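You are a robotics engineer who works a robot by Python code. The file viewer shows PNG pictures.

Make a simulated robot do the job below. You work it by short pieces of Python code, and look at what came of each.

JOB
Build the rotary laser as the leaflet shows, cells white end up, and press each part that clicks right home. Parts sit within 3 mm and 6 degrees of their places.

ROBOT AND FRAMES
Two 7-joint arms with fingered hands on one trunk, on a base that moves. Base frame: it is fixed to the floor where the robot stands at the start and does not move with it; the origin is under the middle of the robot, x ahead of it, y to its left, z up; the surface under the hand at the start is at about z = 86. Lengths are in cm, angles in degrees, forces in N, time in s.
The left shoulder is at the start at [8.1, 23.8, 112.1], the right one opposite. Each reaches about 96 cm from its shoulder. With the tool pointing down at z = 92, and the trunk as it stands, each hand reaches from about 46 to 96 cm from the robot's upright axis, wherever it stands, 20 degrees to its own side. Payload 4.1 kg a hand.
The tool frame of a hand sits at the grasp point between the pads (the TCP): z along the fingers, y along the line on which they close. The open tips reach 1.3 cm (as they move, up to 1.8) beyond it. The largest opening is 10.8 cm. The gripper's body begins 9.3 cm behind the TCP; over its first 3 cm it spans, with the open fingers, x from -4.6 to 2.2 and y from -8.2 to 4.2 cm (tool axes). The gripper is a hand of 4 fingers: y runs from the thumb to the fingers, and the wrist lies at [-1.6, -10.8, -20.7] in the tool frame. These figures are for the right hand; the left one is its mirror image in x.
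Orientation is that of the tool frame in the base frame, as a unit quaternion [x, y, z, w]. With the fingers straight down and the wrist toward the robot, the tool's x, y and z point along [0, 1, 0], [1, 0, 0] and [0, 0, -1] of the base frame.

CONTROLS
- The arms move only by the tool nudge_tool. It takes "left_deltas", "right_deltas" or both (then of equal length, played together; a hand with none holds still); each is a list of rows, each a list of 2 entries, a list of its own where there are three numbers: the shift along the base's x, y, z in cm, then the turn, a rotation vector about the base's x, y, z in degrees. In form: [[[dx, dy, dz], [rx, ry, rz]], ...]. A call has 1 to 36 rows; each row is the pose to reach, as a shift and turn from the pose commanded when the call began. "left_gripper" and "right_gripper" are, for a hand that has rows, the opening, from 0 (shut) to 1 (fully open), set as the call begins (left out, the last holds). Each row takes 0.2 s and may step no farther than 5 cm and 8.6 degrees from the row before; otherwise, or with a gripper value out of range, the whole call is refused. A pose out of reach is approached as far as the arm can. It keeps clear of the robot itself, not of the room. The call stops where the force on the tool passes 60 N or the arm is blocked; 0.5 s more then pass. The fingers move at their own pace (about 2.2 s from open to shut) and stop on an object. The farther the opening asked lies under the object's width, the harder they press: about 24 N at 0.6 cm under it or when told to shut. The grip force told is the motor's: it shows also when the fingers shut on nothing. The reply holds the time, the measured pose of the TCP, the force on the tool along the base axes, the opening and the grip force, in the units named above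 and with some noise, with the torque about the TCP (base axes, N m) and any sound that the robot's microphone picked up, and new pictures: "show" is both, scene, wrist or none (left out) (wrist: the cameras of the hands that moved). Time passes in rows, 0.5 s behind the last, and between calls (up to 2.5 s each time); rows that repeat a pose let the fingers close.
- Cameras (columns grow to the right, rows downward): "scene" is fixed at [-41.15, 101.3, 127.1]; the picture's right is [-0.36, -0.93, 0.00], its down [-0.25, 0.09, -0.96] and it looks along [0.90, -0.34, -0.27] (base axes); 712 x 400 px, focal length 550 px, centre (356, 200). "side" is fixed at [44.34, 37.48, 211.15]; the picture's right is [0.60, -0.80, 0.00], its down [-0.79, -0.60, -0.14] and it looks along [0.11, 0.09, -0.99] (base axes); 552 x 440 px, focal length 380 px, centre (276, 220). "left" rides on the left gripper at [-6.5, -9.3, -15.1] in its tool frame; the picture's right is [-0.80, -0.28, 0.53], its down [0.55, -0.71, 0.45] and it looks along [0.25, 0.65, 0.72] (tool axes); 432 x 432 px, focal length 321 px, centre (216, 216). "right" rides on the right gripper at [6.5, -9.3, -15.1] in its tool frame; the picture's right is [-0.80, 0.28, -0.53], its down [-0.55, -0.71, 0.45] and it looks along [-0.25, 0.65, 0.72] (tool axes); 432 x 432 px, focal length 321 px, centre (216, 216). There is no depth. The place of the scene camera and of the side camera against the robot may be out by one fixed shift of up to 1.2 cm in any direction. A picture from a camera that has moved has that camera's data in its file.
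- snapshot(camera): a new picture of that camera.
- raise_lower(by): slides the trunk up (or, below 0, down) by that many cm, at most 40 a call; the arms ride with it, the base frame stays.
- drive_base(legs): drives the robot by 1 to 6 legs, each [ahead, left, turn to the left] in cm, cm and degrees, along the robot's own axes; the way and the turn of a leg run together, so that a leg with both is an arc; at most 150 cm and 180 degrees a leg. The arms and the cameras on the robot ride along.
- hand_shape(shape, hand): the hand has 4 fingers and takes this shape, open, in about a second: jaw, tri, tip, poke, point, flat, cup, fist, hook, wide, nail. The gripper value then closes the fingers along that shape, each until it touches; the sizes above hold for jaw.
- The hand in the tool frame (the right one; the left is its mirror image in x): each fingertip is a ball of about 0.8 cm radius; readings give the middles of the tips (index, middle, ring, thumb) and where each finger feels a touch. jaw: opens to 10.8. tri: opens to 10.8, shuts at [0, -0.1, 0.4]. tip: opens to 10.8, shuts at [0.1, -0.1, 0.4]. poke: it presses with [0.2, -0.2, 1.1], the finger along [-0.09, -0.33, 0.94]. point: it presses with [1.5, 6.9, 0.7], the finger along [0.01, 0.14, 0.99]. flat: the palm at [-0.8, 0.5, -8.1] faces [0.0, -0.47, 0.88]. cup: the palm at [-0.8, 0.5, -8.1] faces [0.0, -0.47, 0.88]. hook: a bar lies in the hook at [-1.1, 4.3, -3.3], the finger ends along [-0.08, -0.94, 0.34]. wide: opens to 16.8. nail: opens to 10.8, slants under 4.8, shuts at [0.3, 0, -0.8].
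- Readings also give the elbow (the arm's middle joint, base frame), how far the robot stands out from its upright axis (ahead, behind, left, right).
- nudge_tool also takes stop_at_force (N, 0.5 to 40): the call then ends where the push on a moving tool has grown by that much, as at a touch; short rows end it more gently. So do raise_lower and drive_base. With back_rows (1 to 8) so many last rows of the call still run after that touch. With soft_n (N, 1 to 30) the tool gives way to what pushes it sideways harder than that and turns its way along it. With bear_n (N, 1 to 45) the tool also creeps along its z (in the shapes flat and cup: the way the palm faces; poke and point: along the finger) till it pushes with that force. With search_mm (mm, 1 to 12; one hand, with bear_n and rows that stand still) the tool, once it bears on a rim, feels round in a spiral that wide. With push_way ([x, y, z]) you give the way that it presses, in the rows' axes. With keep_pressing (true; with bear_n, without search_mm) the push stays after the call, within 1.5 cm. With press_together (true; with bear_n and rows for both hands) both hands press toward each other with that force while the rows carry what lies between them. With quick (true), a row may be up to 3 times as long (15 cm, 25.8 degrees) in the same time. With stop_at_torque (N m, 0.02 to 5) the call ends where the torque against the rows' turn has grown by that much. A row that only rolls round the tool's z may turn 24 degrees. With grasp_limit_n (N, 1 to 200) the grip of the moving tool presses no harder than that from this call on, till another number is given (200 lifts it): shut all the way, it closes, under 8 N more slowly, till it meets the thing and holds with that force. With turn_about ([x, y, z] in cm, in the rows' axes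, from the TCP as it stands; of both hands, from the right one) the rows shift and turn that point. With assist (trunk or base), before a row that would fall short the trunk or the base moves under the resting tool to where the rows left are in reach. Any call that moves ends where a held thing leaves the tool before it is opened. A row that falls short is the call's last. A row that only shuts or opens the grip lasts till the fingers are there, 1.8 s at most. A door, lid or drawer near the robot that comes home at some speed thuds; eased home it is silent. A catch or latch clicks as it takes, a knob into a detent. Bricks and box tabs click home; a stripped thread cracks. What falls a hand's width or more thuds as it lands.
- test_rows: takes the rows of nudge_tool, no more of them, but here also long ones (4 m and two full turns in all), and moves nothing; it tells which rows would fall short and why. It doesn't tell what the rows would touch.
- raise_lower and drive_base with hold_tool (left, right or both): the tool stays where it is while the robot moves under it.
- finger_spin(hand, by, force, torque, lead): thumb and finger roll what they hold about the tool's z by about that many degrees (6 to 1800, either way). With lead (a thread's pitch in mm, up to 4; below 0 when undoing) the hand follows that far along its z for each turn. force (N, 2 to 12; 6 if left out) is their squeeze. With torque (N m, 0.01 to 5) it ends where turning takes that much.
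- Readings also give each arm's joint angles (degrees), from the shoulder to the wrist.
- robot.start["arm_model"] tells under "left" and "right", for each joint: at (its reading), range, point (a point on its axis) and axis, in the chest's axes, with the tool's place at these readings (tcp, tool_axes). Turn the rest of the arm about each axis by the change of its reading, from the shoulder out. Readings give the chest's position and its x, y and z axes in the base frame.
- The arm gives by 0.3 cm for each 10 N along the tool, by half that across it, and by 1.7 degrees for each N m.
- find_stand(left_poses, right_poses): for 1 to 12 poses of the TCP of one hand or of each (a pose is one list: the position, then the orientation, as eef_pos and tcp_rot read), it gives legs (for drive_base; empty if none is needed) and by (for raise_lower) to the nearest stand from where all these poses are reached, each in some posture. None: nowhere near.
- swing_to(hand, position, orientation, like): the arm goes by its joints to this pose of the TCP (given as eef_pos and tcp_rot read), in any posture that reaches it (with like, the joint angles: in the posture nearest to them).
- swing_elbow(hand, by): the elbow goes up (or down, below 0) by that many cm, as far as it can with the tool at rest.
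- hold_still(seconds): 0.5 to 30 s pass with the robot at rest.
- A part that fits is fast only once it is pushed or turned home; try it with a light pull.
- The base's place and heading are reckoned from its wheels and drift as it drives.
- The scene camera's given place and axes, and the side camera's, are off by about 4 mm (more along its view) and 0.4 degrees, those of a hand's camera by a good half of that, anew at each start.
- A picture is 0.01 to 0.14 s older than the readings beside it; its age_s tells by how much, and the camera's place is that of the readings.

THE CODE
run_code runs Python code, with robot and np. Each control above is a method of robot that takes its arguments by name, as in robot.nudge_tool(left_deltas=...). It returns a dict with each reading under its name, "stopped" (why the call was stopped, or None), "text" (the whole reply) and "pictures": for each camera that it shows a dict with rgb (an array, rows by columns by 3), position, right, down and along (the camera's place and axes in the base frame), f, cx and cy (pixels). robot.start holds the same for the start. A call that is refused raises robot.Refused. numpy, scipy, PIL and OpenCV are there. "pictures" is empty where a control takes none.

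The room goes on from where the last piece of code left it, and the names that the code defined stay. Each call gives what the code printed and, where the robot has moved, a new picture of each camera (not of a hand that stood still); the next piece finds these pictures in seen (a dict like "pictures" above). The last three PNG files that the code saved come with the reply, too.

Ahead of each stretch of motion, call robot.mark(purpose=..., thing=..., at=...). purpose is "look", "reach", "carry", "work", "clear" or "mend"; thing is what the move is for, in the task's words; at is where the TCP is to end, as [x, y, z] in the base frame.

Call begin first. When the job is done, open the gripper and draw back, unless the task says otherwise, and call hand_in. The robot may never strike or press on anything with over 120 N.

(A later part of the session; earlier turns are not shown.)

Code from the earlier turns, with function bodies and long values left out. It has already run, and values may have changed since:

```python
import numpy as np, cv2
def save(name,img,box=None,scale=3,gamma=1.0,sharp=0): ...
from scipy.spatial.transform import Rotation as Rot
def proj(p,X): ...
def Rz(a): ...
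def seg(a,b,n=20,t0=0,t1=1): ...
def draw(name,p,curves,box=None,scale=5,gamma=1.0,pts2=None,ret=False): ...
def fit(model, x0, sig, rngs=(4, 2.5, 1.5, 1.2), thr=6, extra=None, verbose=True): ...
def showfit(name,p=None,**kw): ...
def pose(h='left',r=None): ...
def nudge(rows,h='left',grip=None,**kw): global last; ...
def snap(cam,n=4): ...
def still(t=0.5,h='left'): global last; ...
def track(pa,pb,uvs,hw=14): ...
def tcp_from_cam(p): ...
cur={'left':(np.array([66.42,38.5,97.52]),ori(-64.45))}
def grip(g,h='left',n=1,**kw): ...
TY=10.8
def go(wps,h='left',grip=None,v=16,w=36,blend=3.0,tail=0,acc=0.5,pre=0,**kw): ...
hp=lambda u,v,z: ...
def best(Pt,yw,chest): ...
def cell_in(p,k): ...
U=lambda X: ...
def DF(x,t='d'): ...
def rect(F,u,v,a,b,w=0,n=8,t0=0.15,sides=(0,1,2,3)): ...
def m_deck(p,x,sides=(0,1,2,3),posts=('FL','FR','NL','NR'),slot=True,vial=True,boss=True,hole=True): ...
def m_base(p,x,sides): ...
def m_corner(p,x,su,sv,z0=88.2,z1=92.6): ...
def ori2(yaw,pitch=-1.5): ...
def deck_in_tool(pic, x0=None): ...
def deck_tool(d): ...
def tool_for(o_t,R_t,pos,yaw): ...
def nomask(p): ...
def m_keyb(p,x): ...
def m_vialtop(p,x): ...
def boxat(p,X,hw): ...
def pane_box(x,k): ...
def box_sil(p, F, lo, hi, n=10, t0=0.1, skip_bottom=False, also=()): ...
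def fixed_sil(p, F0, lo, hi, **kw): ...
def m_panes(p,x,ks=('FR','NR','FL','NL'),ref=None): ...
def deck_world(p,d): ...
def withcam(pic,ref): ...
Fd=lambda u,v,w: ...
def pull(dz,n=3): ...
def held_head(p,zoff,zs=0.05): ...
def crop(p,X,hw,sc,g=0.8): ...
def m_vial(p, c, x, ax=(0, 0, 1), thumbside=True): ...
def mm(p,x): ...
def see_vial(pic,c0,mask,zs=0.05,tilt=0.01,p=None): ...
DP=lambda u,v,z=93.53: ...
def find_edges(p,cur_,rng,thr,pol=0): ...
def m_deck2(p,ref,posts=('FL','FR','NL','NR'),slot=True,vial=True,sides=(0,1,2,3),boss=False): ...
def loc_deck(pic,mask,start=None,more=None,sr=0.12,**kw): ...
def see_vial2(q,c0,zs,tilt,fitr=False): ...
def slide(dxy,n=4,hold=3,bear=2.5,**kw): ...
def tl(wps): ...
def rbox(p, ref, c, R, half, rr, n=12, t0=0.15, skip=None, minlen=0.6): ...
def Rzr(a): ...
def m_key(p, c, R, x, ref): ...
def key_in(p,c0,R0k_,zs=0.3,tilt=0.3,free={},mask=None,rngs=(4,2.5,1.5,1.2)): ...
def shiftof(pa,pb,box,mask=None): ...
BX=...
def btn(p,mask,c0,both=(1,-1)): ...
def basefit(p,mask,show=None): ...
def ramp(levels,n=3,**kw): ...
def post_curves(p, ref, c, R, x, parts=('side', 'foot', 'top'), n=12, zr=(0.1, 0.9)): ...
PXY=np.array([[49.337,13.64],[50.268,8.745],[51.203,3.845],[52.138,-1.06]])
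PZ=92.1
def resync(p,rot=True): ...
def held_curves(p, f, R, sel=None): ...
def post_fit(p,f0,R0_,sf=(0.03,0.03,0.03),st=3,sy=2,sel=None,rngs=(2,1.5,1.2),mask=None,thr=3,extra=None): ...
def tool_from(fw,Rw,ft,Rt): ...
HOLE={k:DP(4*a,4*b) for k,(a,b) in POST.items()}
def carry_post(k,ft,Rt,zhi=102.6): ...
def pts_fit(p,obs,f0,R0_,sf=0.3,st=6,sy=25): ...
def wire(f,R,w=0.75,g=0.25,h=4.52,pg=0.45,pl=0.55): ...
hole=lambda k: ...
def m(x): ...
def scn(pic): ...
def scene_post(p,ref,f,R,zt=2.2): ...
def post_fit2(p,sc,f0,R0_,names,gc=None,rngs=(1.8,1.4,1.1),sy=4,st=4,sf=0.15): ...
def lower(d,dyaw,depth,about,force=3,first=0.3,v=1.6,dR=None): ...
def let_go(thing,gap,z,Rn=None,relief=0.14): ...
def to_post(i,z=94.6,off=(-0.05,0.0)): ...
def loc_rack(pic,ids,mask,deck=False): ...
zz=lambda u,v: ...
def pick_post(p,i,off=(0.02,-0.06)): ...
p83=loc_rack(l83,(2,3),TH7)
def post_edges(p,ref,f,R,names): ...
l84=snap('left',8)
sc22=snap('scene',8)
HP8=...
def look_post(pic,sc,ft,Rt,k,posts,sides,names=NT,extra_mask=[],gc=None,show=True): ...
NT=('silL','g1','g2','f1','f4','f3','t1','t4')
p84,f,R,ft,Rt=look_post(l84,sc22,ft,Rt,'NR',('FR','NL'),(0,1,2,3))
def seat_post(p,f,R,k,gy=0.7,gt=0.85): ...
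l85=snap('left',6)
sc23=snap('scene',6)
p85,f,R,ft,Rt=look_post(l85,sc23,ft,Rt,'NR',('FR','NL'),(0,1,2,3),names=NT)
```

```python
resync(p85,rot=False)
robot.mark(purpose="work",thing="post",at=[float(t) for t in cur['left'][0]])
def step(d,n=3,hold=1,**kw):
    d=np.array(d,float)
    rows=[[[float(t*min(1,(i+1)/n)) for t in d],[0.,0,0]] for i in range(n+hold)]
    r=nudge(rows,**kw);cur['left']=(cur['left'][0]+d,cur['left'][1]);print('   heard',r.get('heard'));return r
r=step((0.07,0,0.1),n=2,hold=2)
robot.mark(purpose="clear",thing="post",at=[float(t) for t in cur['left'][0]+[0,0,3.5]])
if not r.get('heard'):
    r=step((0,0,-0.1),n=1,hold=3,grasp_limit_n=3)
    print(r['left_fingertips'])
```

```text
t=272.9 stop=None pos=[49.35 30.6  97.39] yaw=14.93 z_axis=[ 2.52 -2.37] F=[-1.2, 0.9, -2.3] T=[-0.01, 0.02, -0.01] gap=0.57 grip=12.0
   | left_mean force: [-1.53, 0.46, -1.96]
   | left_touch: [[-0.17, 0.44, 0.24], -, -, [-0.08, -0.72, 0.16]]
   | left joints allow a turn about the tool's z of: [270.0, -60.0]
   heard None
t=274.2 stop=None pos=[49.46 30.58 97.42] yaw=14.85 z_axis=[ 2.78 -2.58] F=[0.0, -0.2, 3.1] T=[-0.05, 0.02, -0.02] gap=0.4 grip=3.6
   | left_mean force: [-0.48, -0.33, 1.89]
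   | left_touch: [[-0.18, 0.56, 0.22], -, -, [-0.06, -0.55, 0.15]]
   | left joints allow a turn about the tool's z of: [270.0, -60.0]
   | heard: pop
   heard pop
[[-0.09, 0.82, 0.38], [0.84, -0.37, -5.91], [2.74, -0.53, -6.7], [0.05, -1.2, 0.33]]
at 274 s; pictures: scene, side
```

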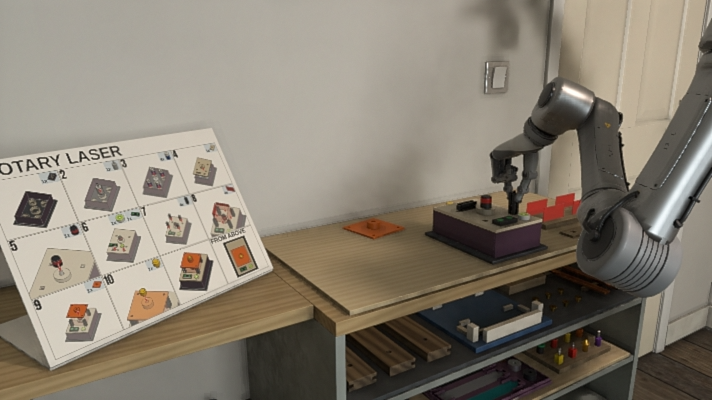

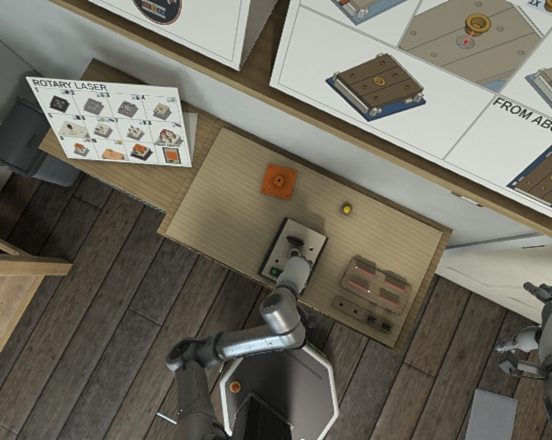

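```python
robot.mark(purpose="mend",thing="post",at=[float(t) for t in cur['left'][0]+[0,0,0.25]])
r=step((0,0,0.55),n=3,hold=2)
l86=snap('left',6);sc24=snap('scene',6)
p86,f,R,ft,Rt=look_post(l86,sc24,ft,Rt,'NR',('FR','NL'),(0,1,2,3),names=NT)
for k,b in {**BX,'kL':(491,217,501,227)}.items(): print(k,shiftof(sc23,sc24,b),end='; ')
```

```text
t=275.3 stop=None pos=[49.3  30.5  97.92] yaw=14.85 z_axis=[ 2.78 -2.58] F=[0.2, -0.6, -0.5] T=[-0.04, 0.03, 0.01] gap=0.58 grip=2.8
   | left_mean force: [0.02, -0.25, 0.09]
   | left_touch: [[-0.11, 0.5, 0.23], -, -, [-0.15, -0.57, 0.11]]
   | left joints allow a turn about the tool's z of: [270.0, -60.0]
   heard None
Kx=-0.040(0.032) Ky=0.010(0.050) Kz=0.026(0.057) Ka=-0.030(0.153) Kb=-0.001(0.093) Kc=-0.081(0.050)
n 110 med|r| 0.05
vision TCP [49.2  30.5  98.04] yaw=14.77 zax=[ 2.78 -2.61]  | cur [49.23 30.5  98.01] yaw=14.85 zax=[ 2.78 -2.58]
b.png box (110, 110, 432, 432) scale 3.2
x=49.199(0.017) y=30.419(0.015) z=94.045(0.041) ra=0.198(0.298) rb=0.886(0.290) rc=4.250(0.482) so=-0.003(0.019)
n 90 med|r| 0.1
foot in tool [ 0.15 -0.16  3.99] top in tool [-0.12  0.13 -0.52] up in tool [-3.5   3.63] a in tool x -1.85
world foot [49.2  30.42 94.05] peg end [49.18 30.42 93.5 ] up (x,y) [1.62 0.15] yaw 12.71
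a.png box (190, 240, 290, 335) scale 11
c.png box (np.int64(496), np.int64(187), np.int64(531), np.int64(222)) scale 24
hole [49.25 30.36 93.53] peg end off [-0.07  0.05 -0.06]
head [-0.01  0.  ]; deck left far [-0.01  0.  ]; deck left mid [ 0.01 -0.  ]; deck left near [-0.   -0.02]; deck near [ 0.04 -0.01]; hole FL [-0.04  0.02]; base [-0.01 -0.  ]; base near [-0.03  0.01]; roof [ 0.   -0.02]; vial [-0.15 -0.24]; kL [ 0.01 -0.07];
at 275 s; pictures: scene, left, side, b.png, a.png, c.png
```

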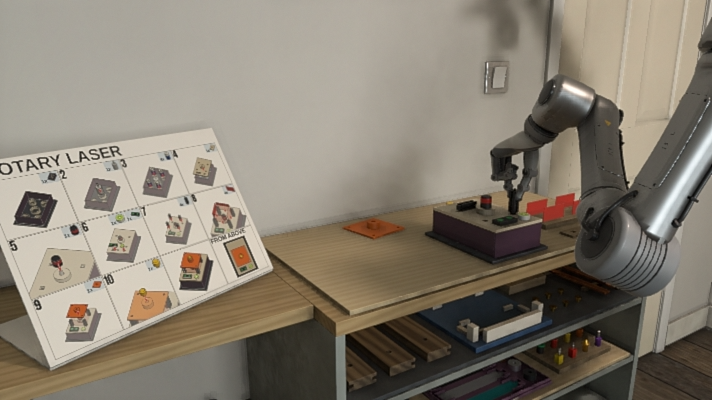

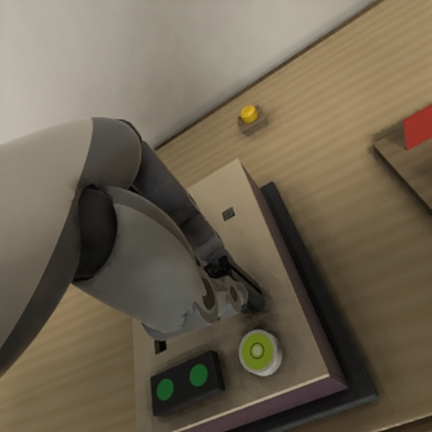

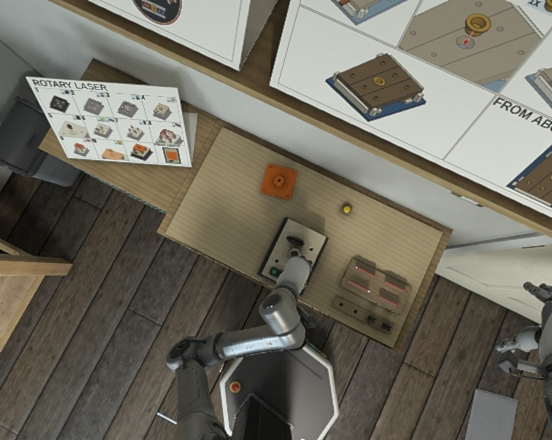

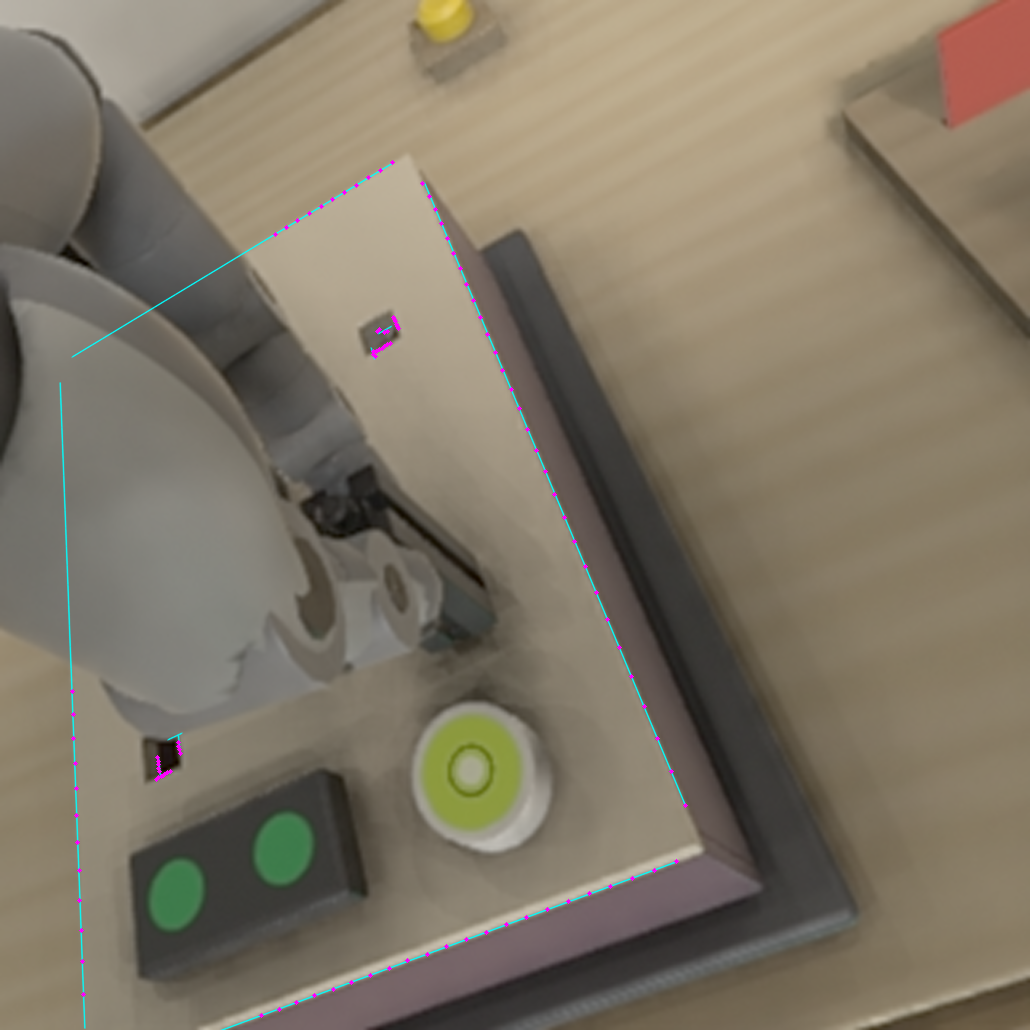

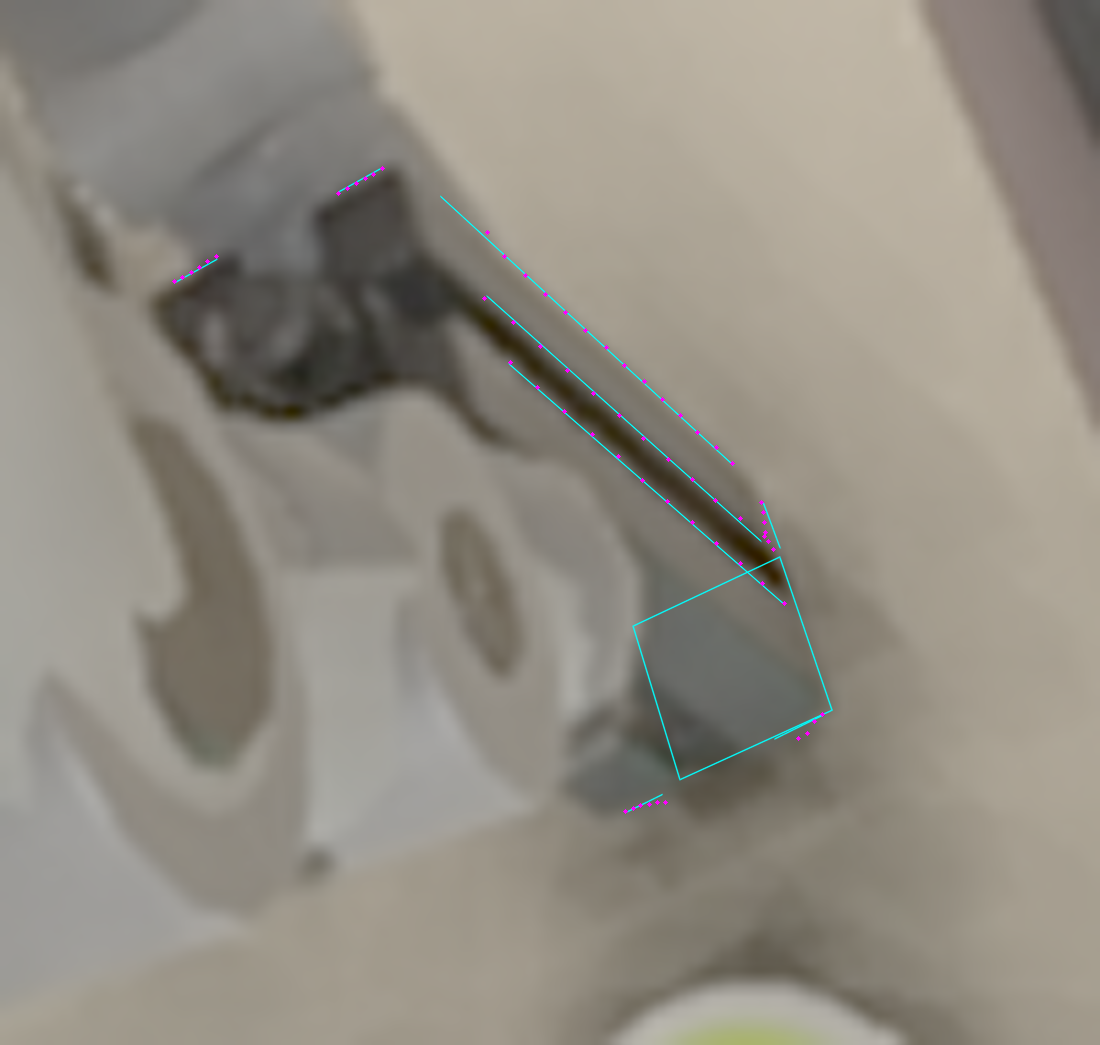

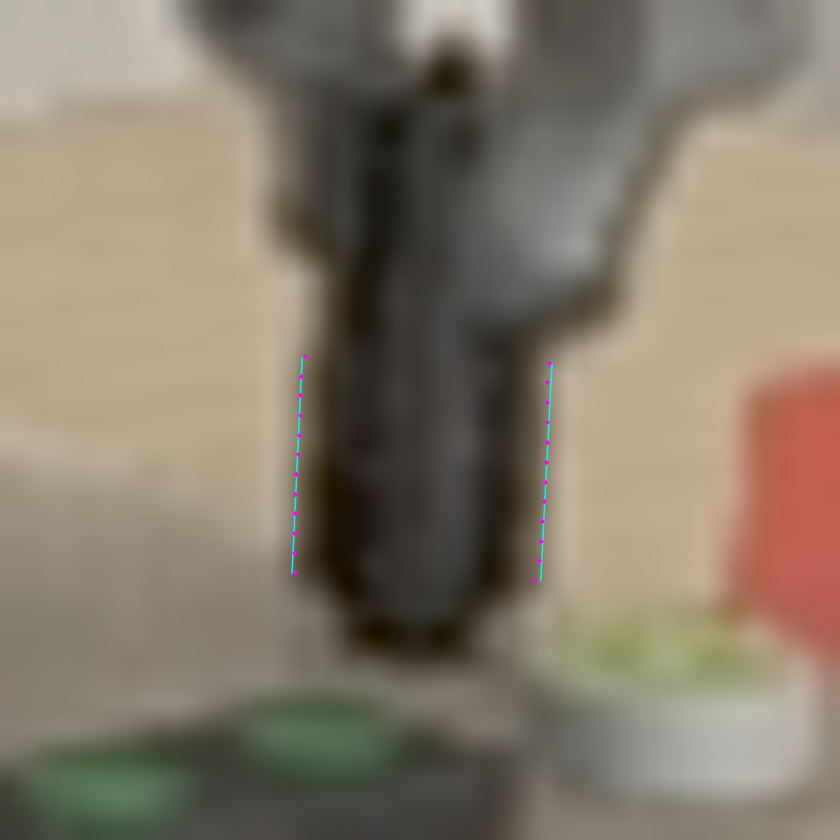

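```python
def set_post(p,f,R,k,gy=0.9,gt=0.7,yb=2.0,zf=93.72,force=2.0):
    resync(p,rot=False)
    up=R.apply([0,0,1]);pe=f-up*0.58;yw=np.degrees(np.arctan2(*R.apply([1,0,0])[1::-1]))+yb
    dy=((TY-yw+45)%90-45)*gy
    dR=Rot.from_rotvec(np.cross(up,[0,0,1])*gt)
    return lower((HOLE[k]-pe)[:2],dy,f[2]-zf,pe,dR=dR,first=max(0.02,pe[2]-93.53-0.25),force=force)
r=set_post(p86,f,R,'NR')
l87=snap('left',6);sc25=snap('scene',6)
p87,f,R,ft,Rt=look_post(l87,sc25,ft,Rt,'NR',('FR','NL'),(0,1,2,3),names=NT)
```

```text
t=276.7 stop=None pos=[49.43 30.32 97.64] yaw=11.45 z_axis=[ 3.5  -2.42] F=[-0.4, -0.6, 0.2] T=[-0.04, 0.0, 0.0] gap=0.58 grip=3.2
   | left_touch: [[-0.11, 0.48, 0.1], -, -, [-0.11, -0.61, 0.1]]
   | left joints allow a turn about the tool's z of: [270.0, -70.0]
went down 0.28 None
Kx=0.005(0.032) Ky=0.071(0.050) Kz=-0.092(0.060) Ka=-0.059(0.159) Kb=-0.196(0.097) Kc=-0.193(0.050)
n 115 med|r| 0.11
vision TCP [49.25 30.46 97.64] yaw=11.26 zax=[ 3.68 -2.49]  | cur [49.18 30.44 97.71] yaw=11.45 zax=[ 3.5  -2.42]
b.png box (110, 110, 432, 432) scale 3.2
x=49.277(0.018) y=30.362(0.015) z=93.683(0.040) ra=-0.499(0.278) rb=0.578(0.281) rc=-0.117(0.502) so=0.001(0.019)
n 92 med|r| 0.09
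foot in tool [ 0.11 -0.21  3.95] top in tool [-0.13  0.12 -0.55] up in tool [-3.12  4.29] a in tool x -1.94
world foot [49.28 30.36 93.68] peg end [49.27 30.36 93.13] up (x,y) [1.13 0.26] yaw 9.09
a.png box (190, 240, 290, 335) scale 11
c.png box (np.int64(496), np.int64(188), np.int64(531), np.int64(223)) scale 24
hole [49.25 30.36 93.53] peg end off [ 0.02 -0.   -0.43]
at 277 s; pictures: scene, left, side, b.png, a.png, c.png
```

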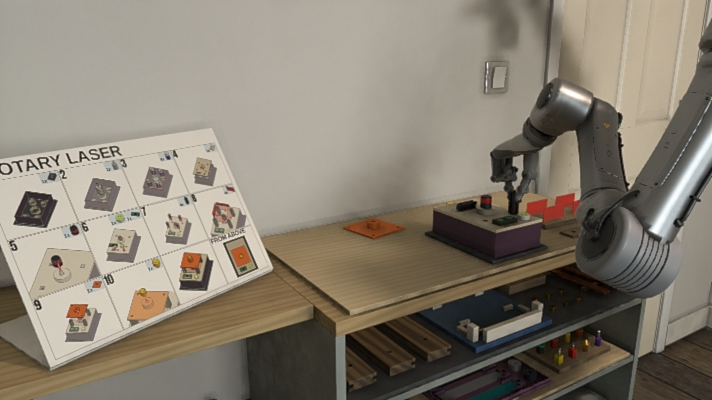

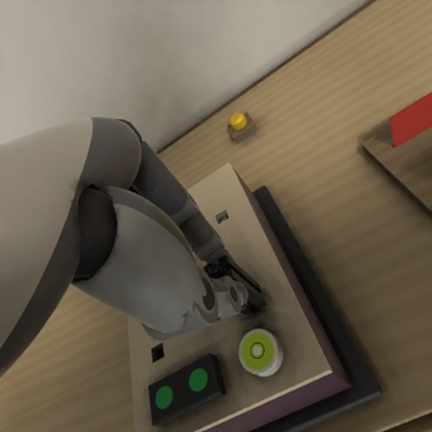

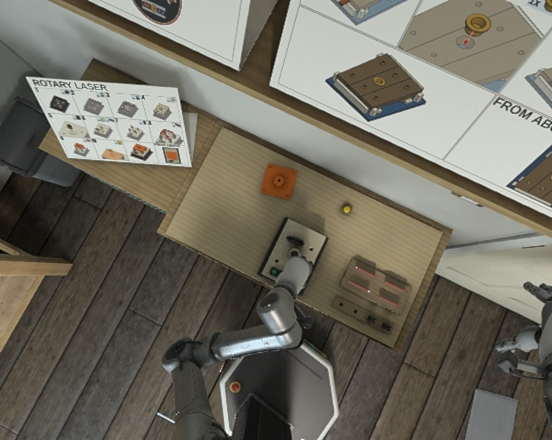

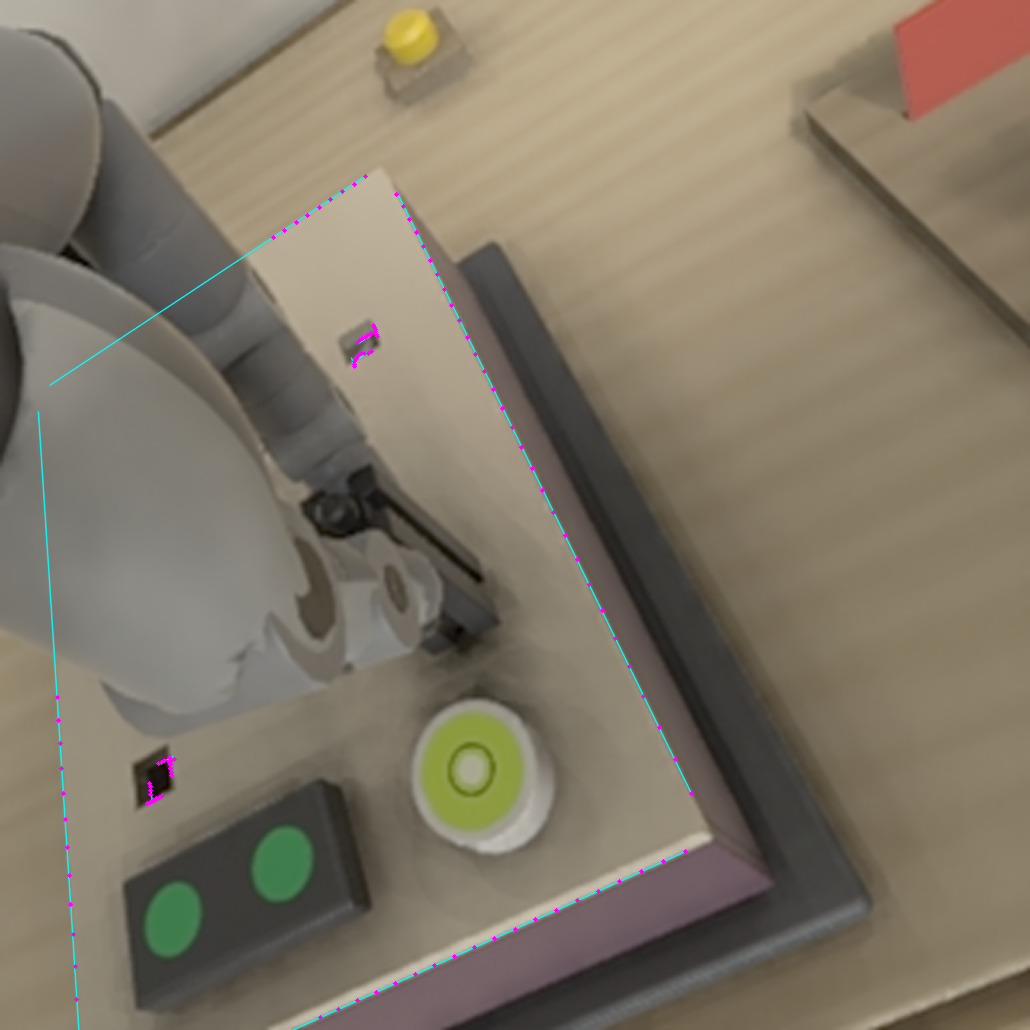

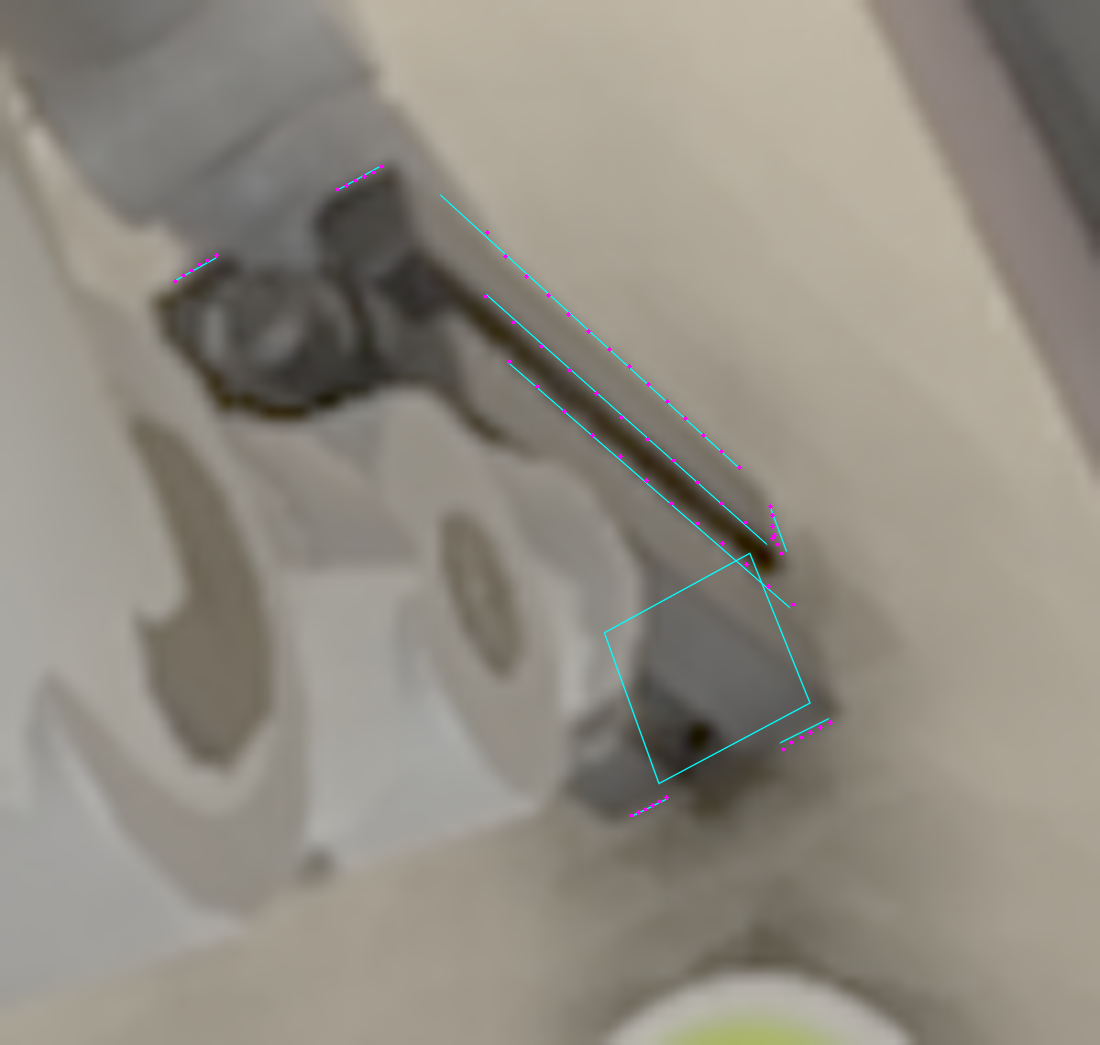

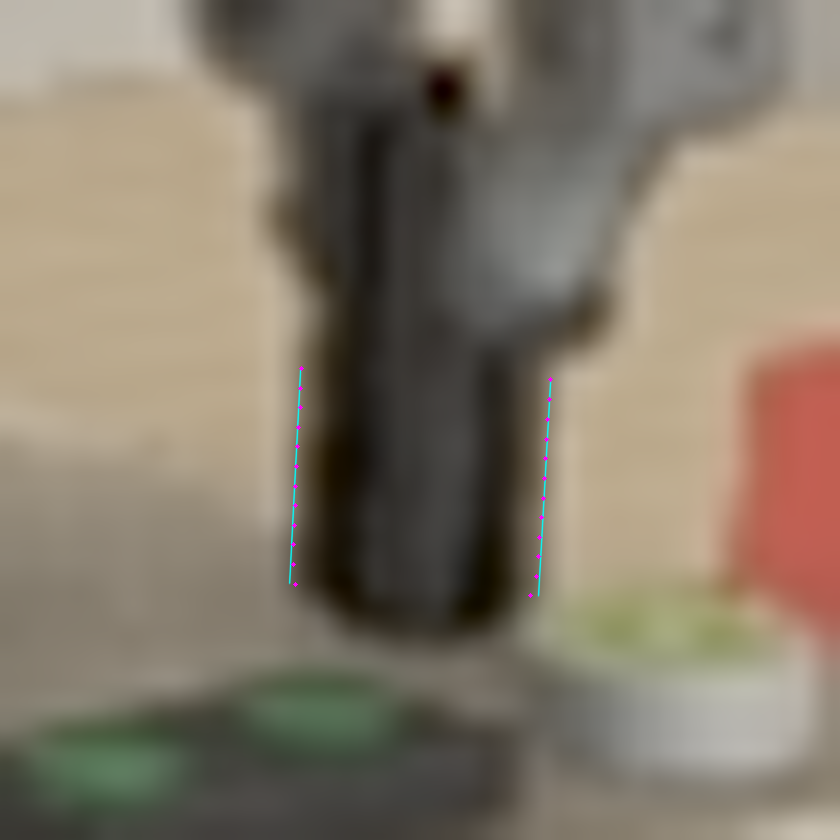

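```python
resync(p87,rot=False)
robot.mark(purpose="clear",thing="post",at=[float(t) for t in cur['left'][0]+[0,0,2.4]])
r=grip(1.5,n=2);print(r.get('heard'))
l88=snap('left',4);sc26=snap('scene',4)
save('a.png',l88['rgb'],box=(190,230,290,335),scale=10,gamma=0.4);save('b.png',sc26['rgb'],box=(490,170,545,230),scale=16,gamma=0.6)
```

```text
t=278.4 stop=None pos=[49.43 30.31 97.66] yaw=11.45 z_axis=[ 3.5  -2.42] F=[0.1, 0.3, 0.9] T=[-0.02, 0.01, -0.01] gap=1.37 grip=0.0
   | left_mean force: [-0.11, -0.26, -0.29]
   | left_touch: [[0.12, 1.13, -0.1], -, -, -]
   | left joints allow a turn about the tool's z of: [270.0, -70.0]
[[-0.06, 1.53, 0.53], [0.9, -0.52, -5.75], [2.67, -0.53, -6.6], [-0.01, -1.44, 0.33]] [('left_touch', [[0.12, 1.13, -0.1], None, None, None])]
None
at 279 s; pictures: scene, left, side, a.png, b.png
```

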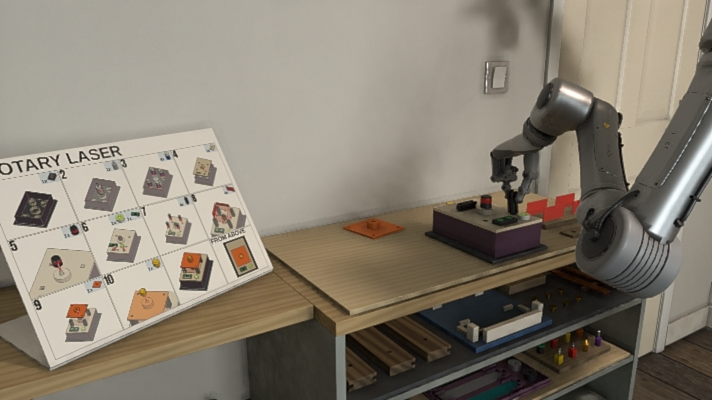

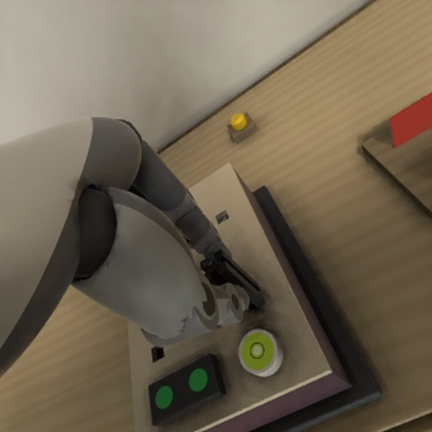

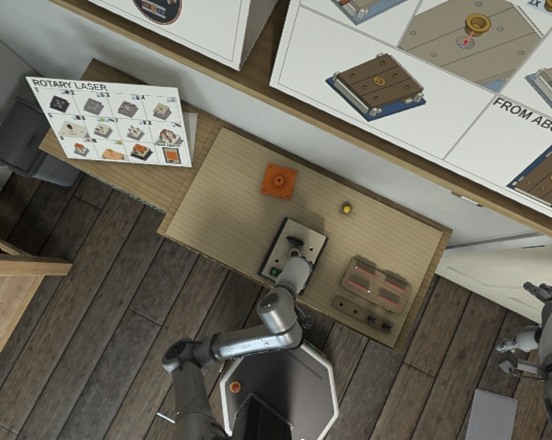

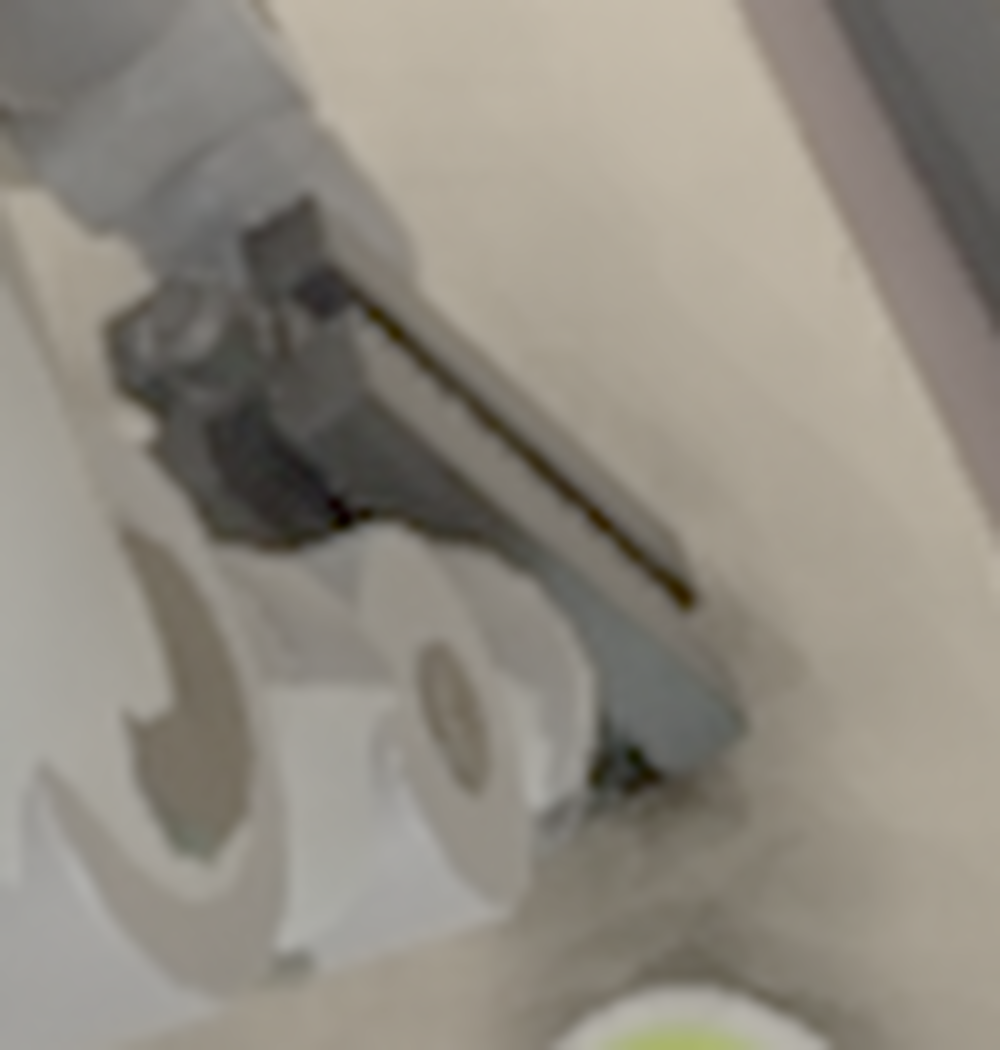

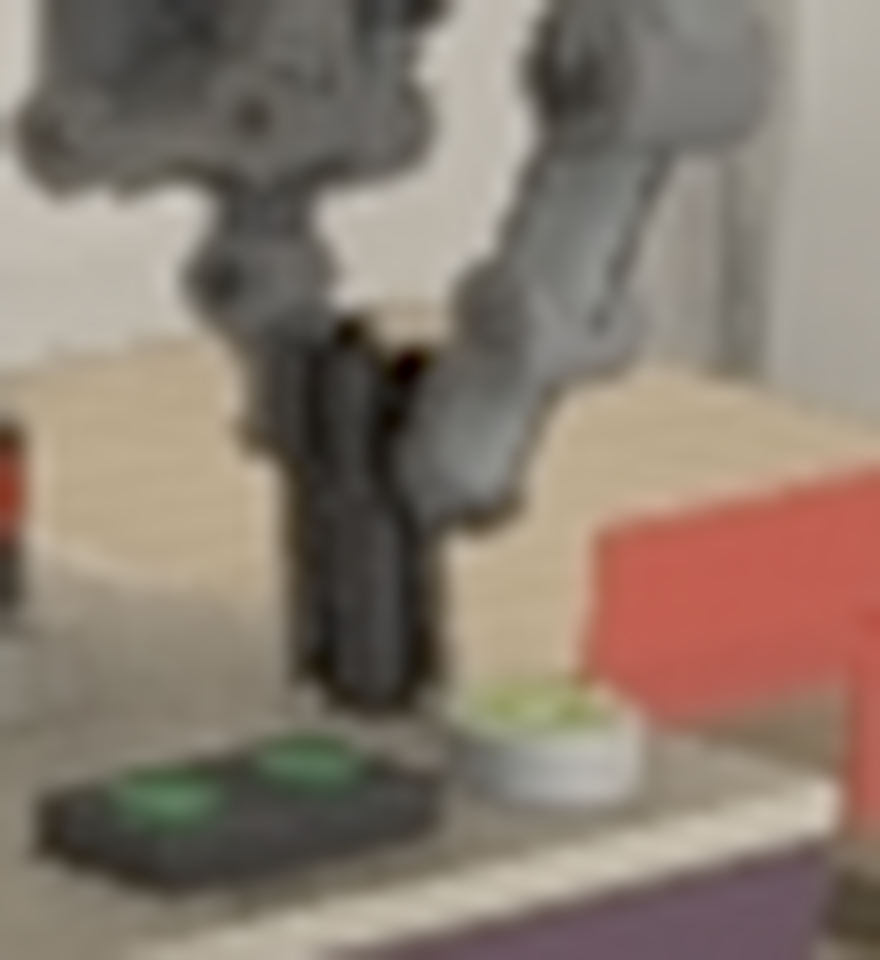

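```python
r=still(4.0);print(r['left_fingertips'],r.get('heard'))
l89=snap('left',4)
print(track(l88,l89,[(218,255),(208,263),(250,285)],hw=7))
save('a.png',l89['rgb'],box=(190,230,290,335),scale=10,gamma=0.4)
```

```text
t=282.5 stop=None pos=[49.44 30.31 97.66] yaw=11.46 z_axis=[ 3.59 -2.49] F=[-0.3, 0.5, 1.0] T=[-0.01, 0.01, 0.01] gap=1.6 grip=0.2
   | left_mean force: [-0.01, -0.01, -0.07]
   | left_touch: [[0.01, 1.03, -0.03], -, -, -]
[[-0.15, 1.29, 0.36], [0.9, -0.52, -5.75], [2.67, -0.53, -6.6], [-0.01, -1.44, 0.33]] None
[[-0.58 -0.45]
 [-0.68  0.13]
 [-0.87 -1.22]]
at 283 s; pictures: scene, left, side, a.png
```

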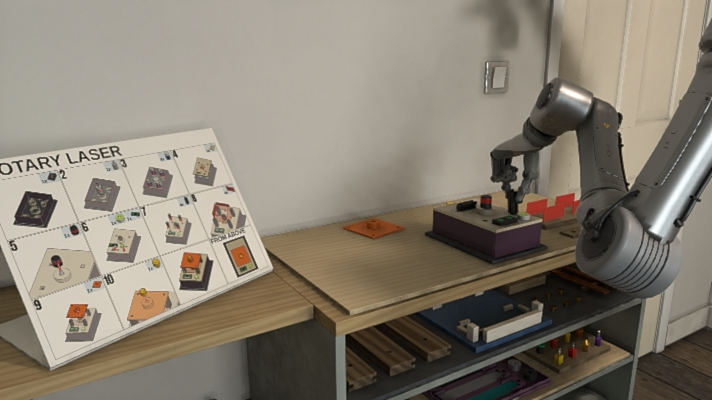

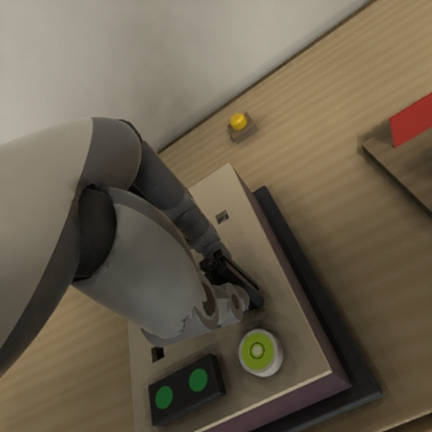

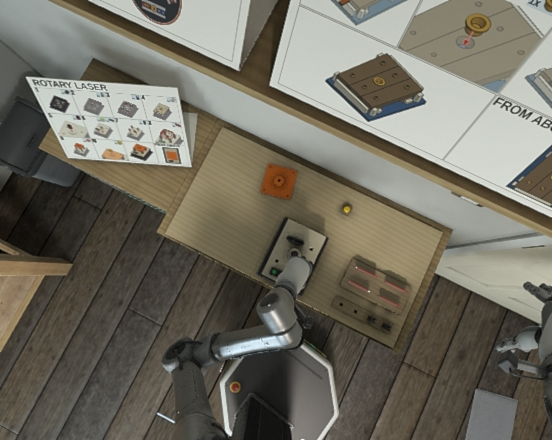

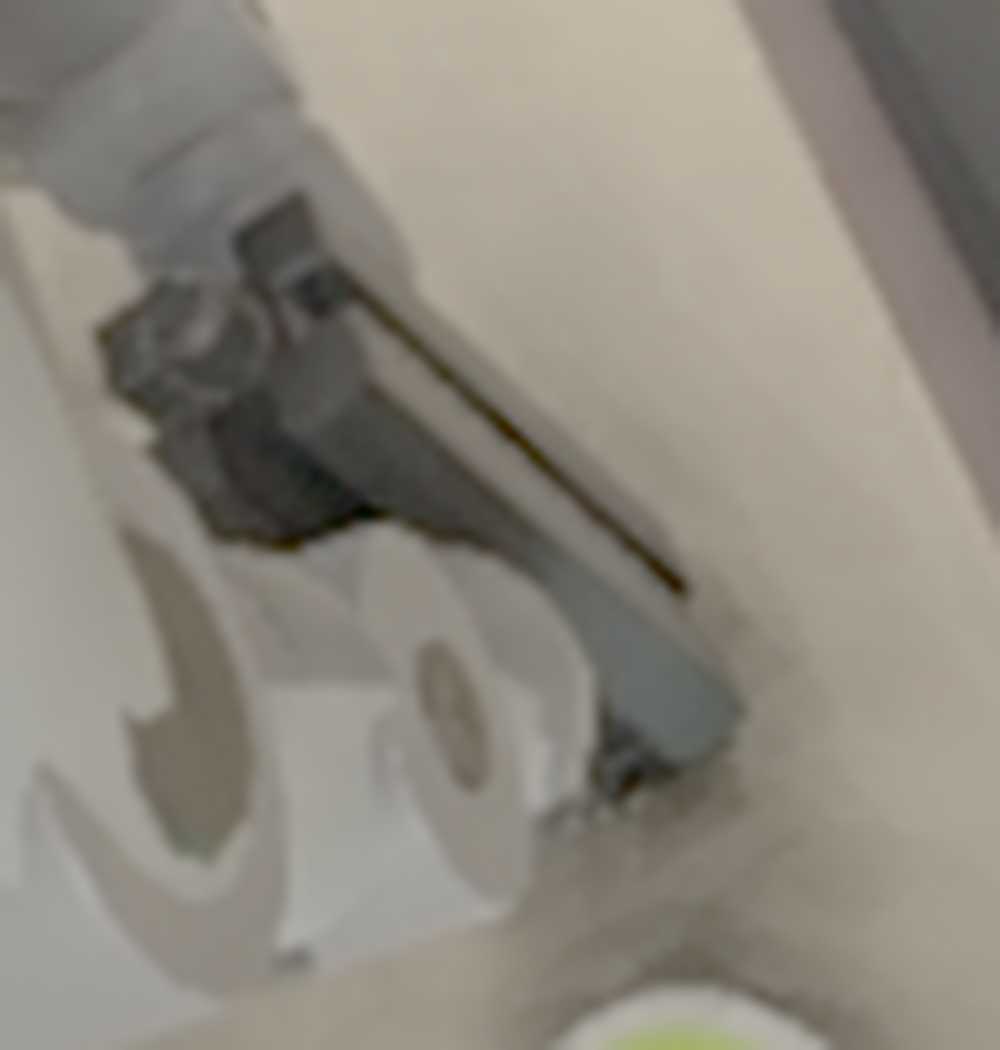

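```python
sc27=snap('scene',6)
st=(cur['left'][0],pose()[1])
HP9=[(0,140),(95,115),(135,122),(146,138),(195,185),(236,260),(272,290),(272,312),(244,320),(215,332),(150,350),(135,330),(70,292),(0,375)]
p89=loc_deck(l89,[HP9],start=st,posts=('FR','NL'),vial=False,slot=False,sides=(0,1,2,3),sr=0.25)
zz=lambda u,v:np.array([u,v])/10+[190,230]
w=0.73;h=4.52
obs=[((-w,-w,0),zz(745,712)),((w,-w,h),zz(302,195)),((w,w,h),zz(98,332)),((-w,w,h),zz(150,452)),((0.25,-w,0),zz(692,598)),((-w,-w,h),zz(372,385))]
f,R=pts_fit(p89,obs,HOLE['NR']+[0,0,0.25],Rzr(TY),sf=0.1)
f,R,ft,Rt=post_fit2(p89,sc27,f,R,('silL','g1','f1','f2','t1','t4','t2','cor'),sy=3,st=3,sf=0.1)
draw('a.png',p89,wire(f,R)+[hole('NR')],box=(190,230,290,335),scale=10,gamma=0.4)
print(HOLE['NR'])
```

```text
Kx=-0.058(0.031) Ky=0.026(0.050) Kz=-0.001(0.060) Ka=-0.016(0.159) Kb=-0.142(0.097) Kc=-0.185(0.050)
n 110 med|r| 0.08
vision TCP [49.26 30.46 97.66] yaw=11.27 zax=[ 3.72 -2.52]  | cur [49.25 30.46 97.64] yaw=11.46 zax=[ 3.59 -2.49]
[-0.3  0.6  0.4 -1.1  0.7 -1.7  0.   4.5  0.1  0.1 -0.8 -2.4]
x=49.322(0.020) y=30.374(0.016) z=93.808(0.040) ra=-0.339(0.407) rb=-0.472(0.464) rc=1.694(0.421) so=0.009(0.019)
n 83 med|r| 0.12
foot in tool [ 0.12 -0.16  3.85] top in tool [ 0.    0.66 -0.59] up in tool [-1.48 10.44] a in tool x 3.92
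world foot [49.32 30.37 93.81] peg end [49.26 30.34 93.26] up (x,y) [6.86 3.06] yaw 14.64
a.png box (190, 230, 290, 335) scale 10
[49.25 30.36 93.53]
at 283 s; pictures: a.png
```

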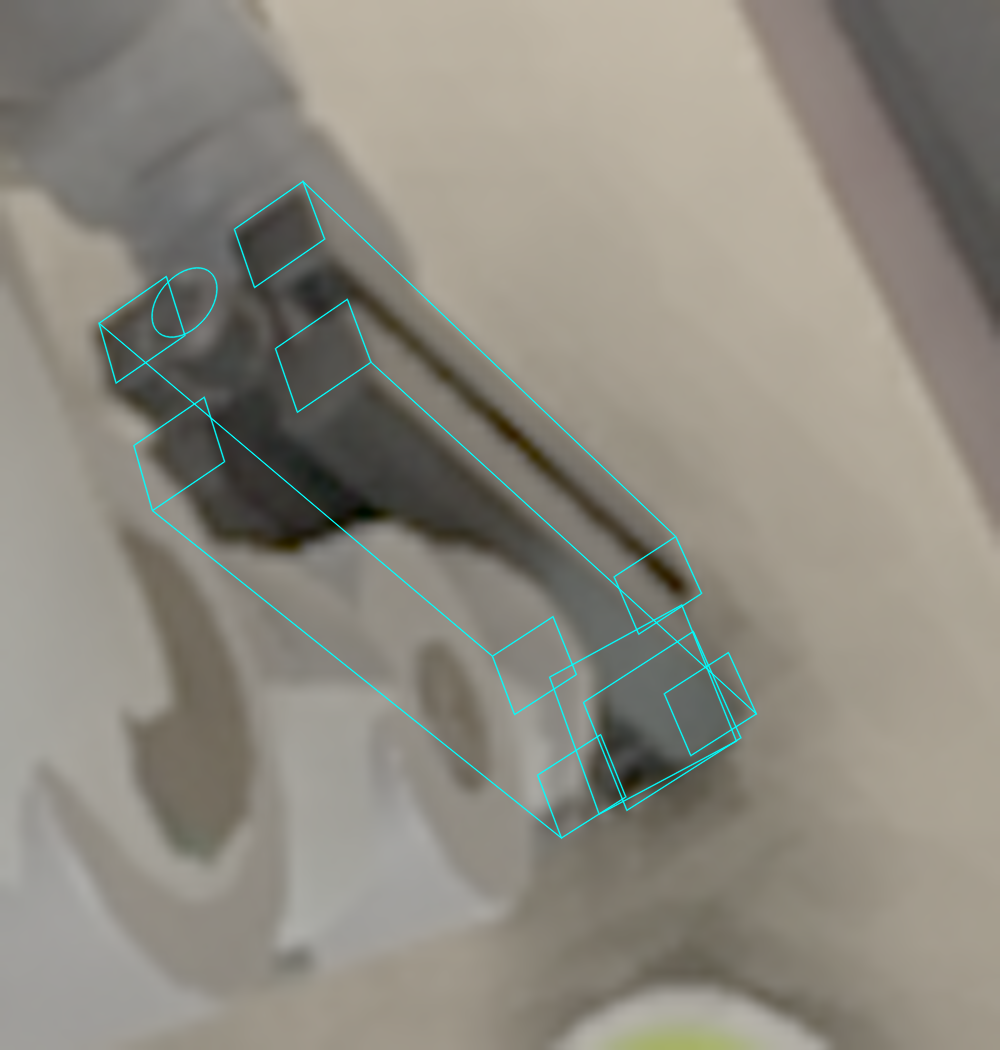

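```python
resync(p89,rot=False)
Pc,Rc=cur['left'];ball=Pc+Rc.apply([-0.1,1.45,0.4])
robot.mark(purpose="mend",thing="post",at=[float(t) for t in Pc])
d=Rzr(TY).apply([-0.17,-0.08,-0.12])
wp=[(Pc+d,None)]+[(ball+d+Rzr(a).apply(Pc-ball),Rzr(a)*Rc) for a in(8,16,24)]
r=go(wp,v=1.0,w=16,blend=0.05,acc=0.3,stop_at_force=3)
print(r['left_fingertips'],r.get('heard'))
l90=snap('left',4);sc28=snap('scene',4)
save('a.png',l90['rgb'],box=(190,230,290,335),scale=10,gamma=0.4);save('b.png',sc28['rgb'],box=(490,170,545,230),scale=16,gamma=0.6)
```

```text
t=285.0 stop=None pos=[49.34 29.55 97.53] yaw=35.27 z_axis=[ 4.54 -0.94] F=[-0.1, 0.6, -0.2] T=[0.0, 0.0, -0.06] gap=1.41 grip=0.1
   | left_touch: [[0.06, 0.96, 0.3], -, -, [0.03, -0.76, 0.36]]
   | left joints allow a turn about the tool's z of: [300.0, -50.0]
[[-0.15, 1.29, 0.36], [0.9, -0.52, -5.75], [2.67, -0.53, -6.6], [0.01, -1.65, 0.32]] None
at 285 s; pictures: scene, left, side, a.png, b.png
```

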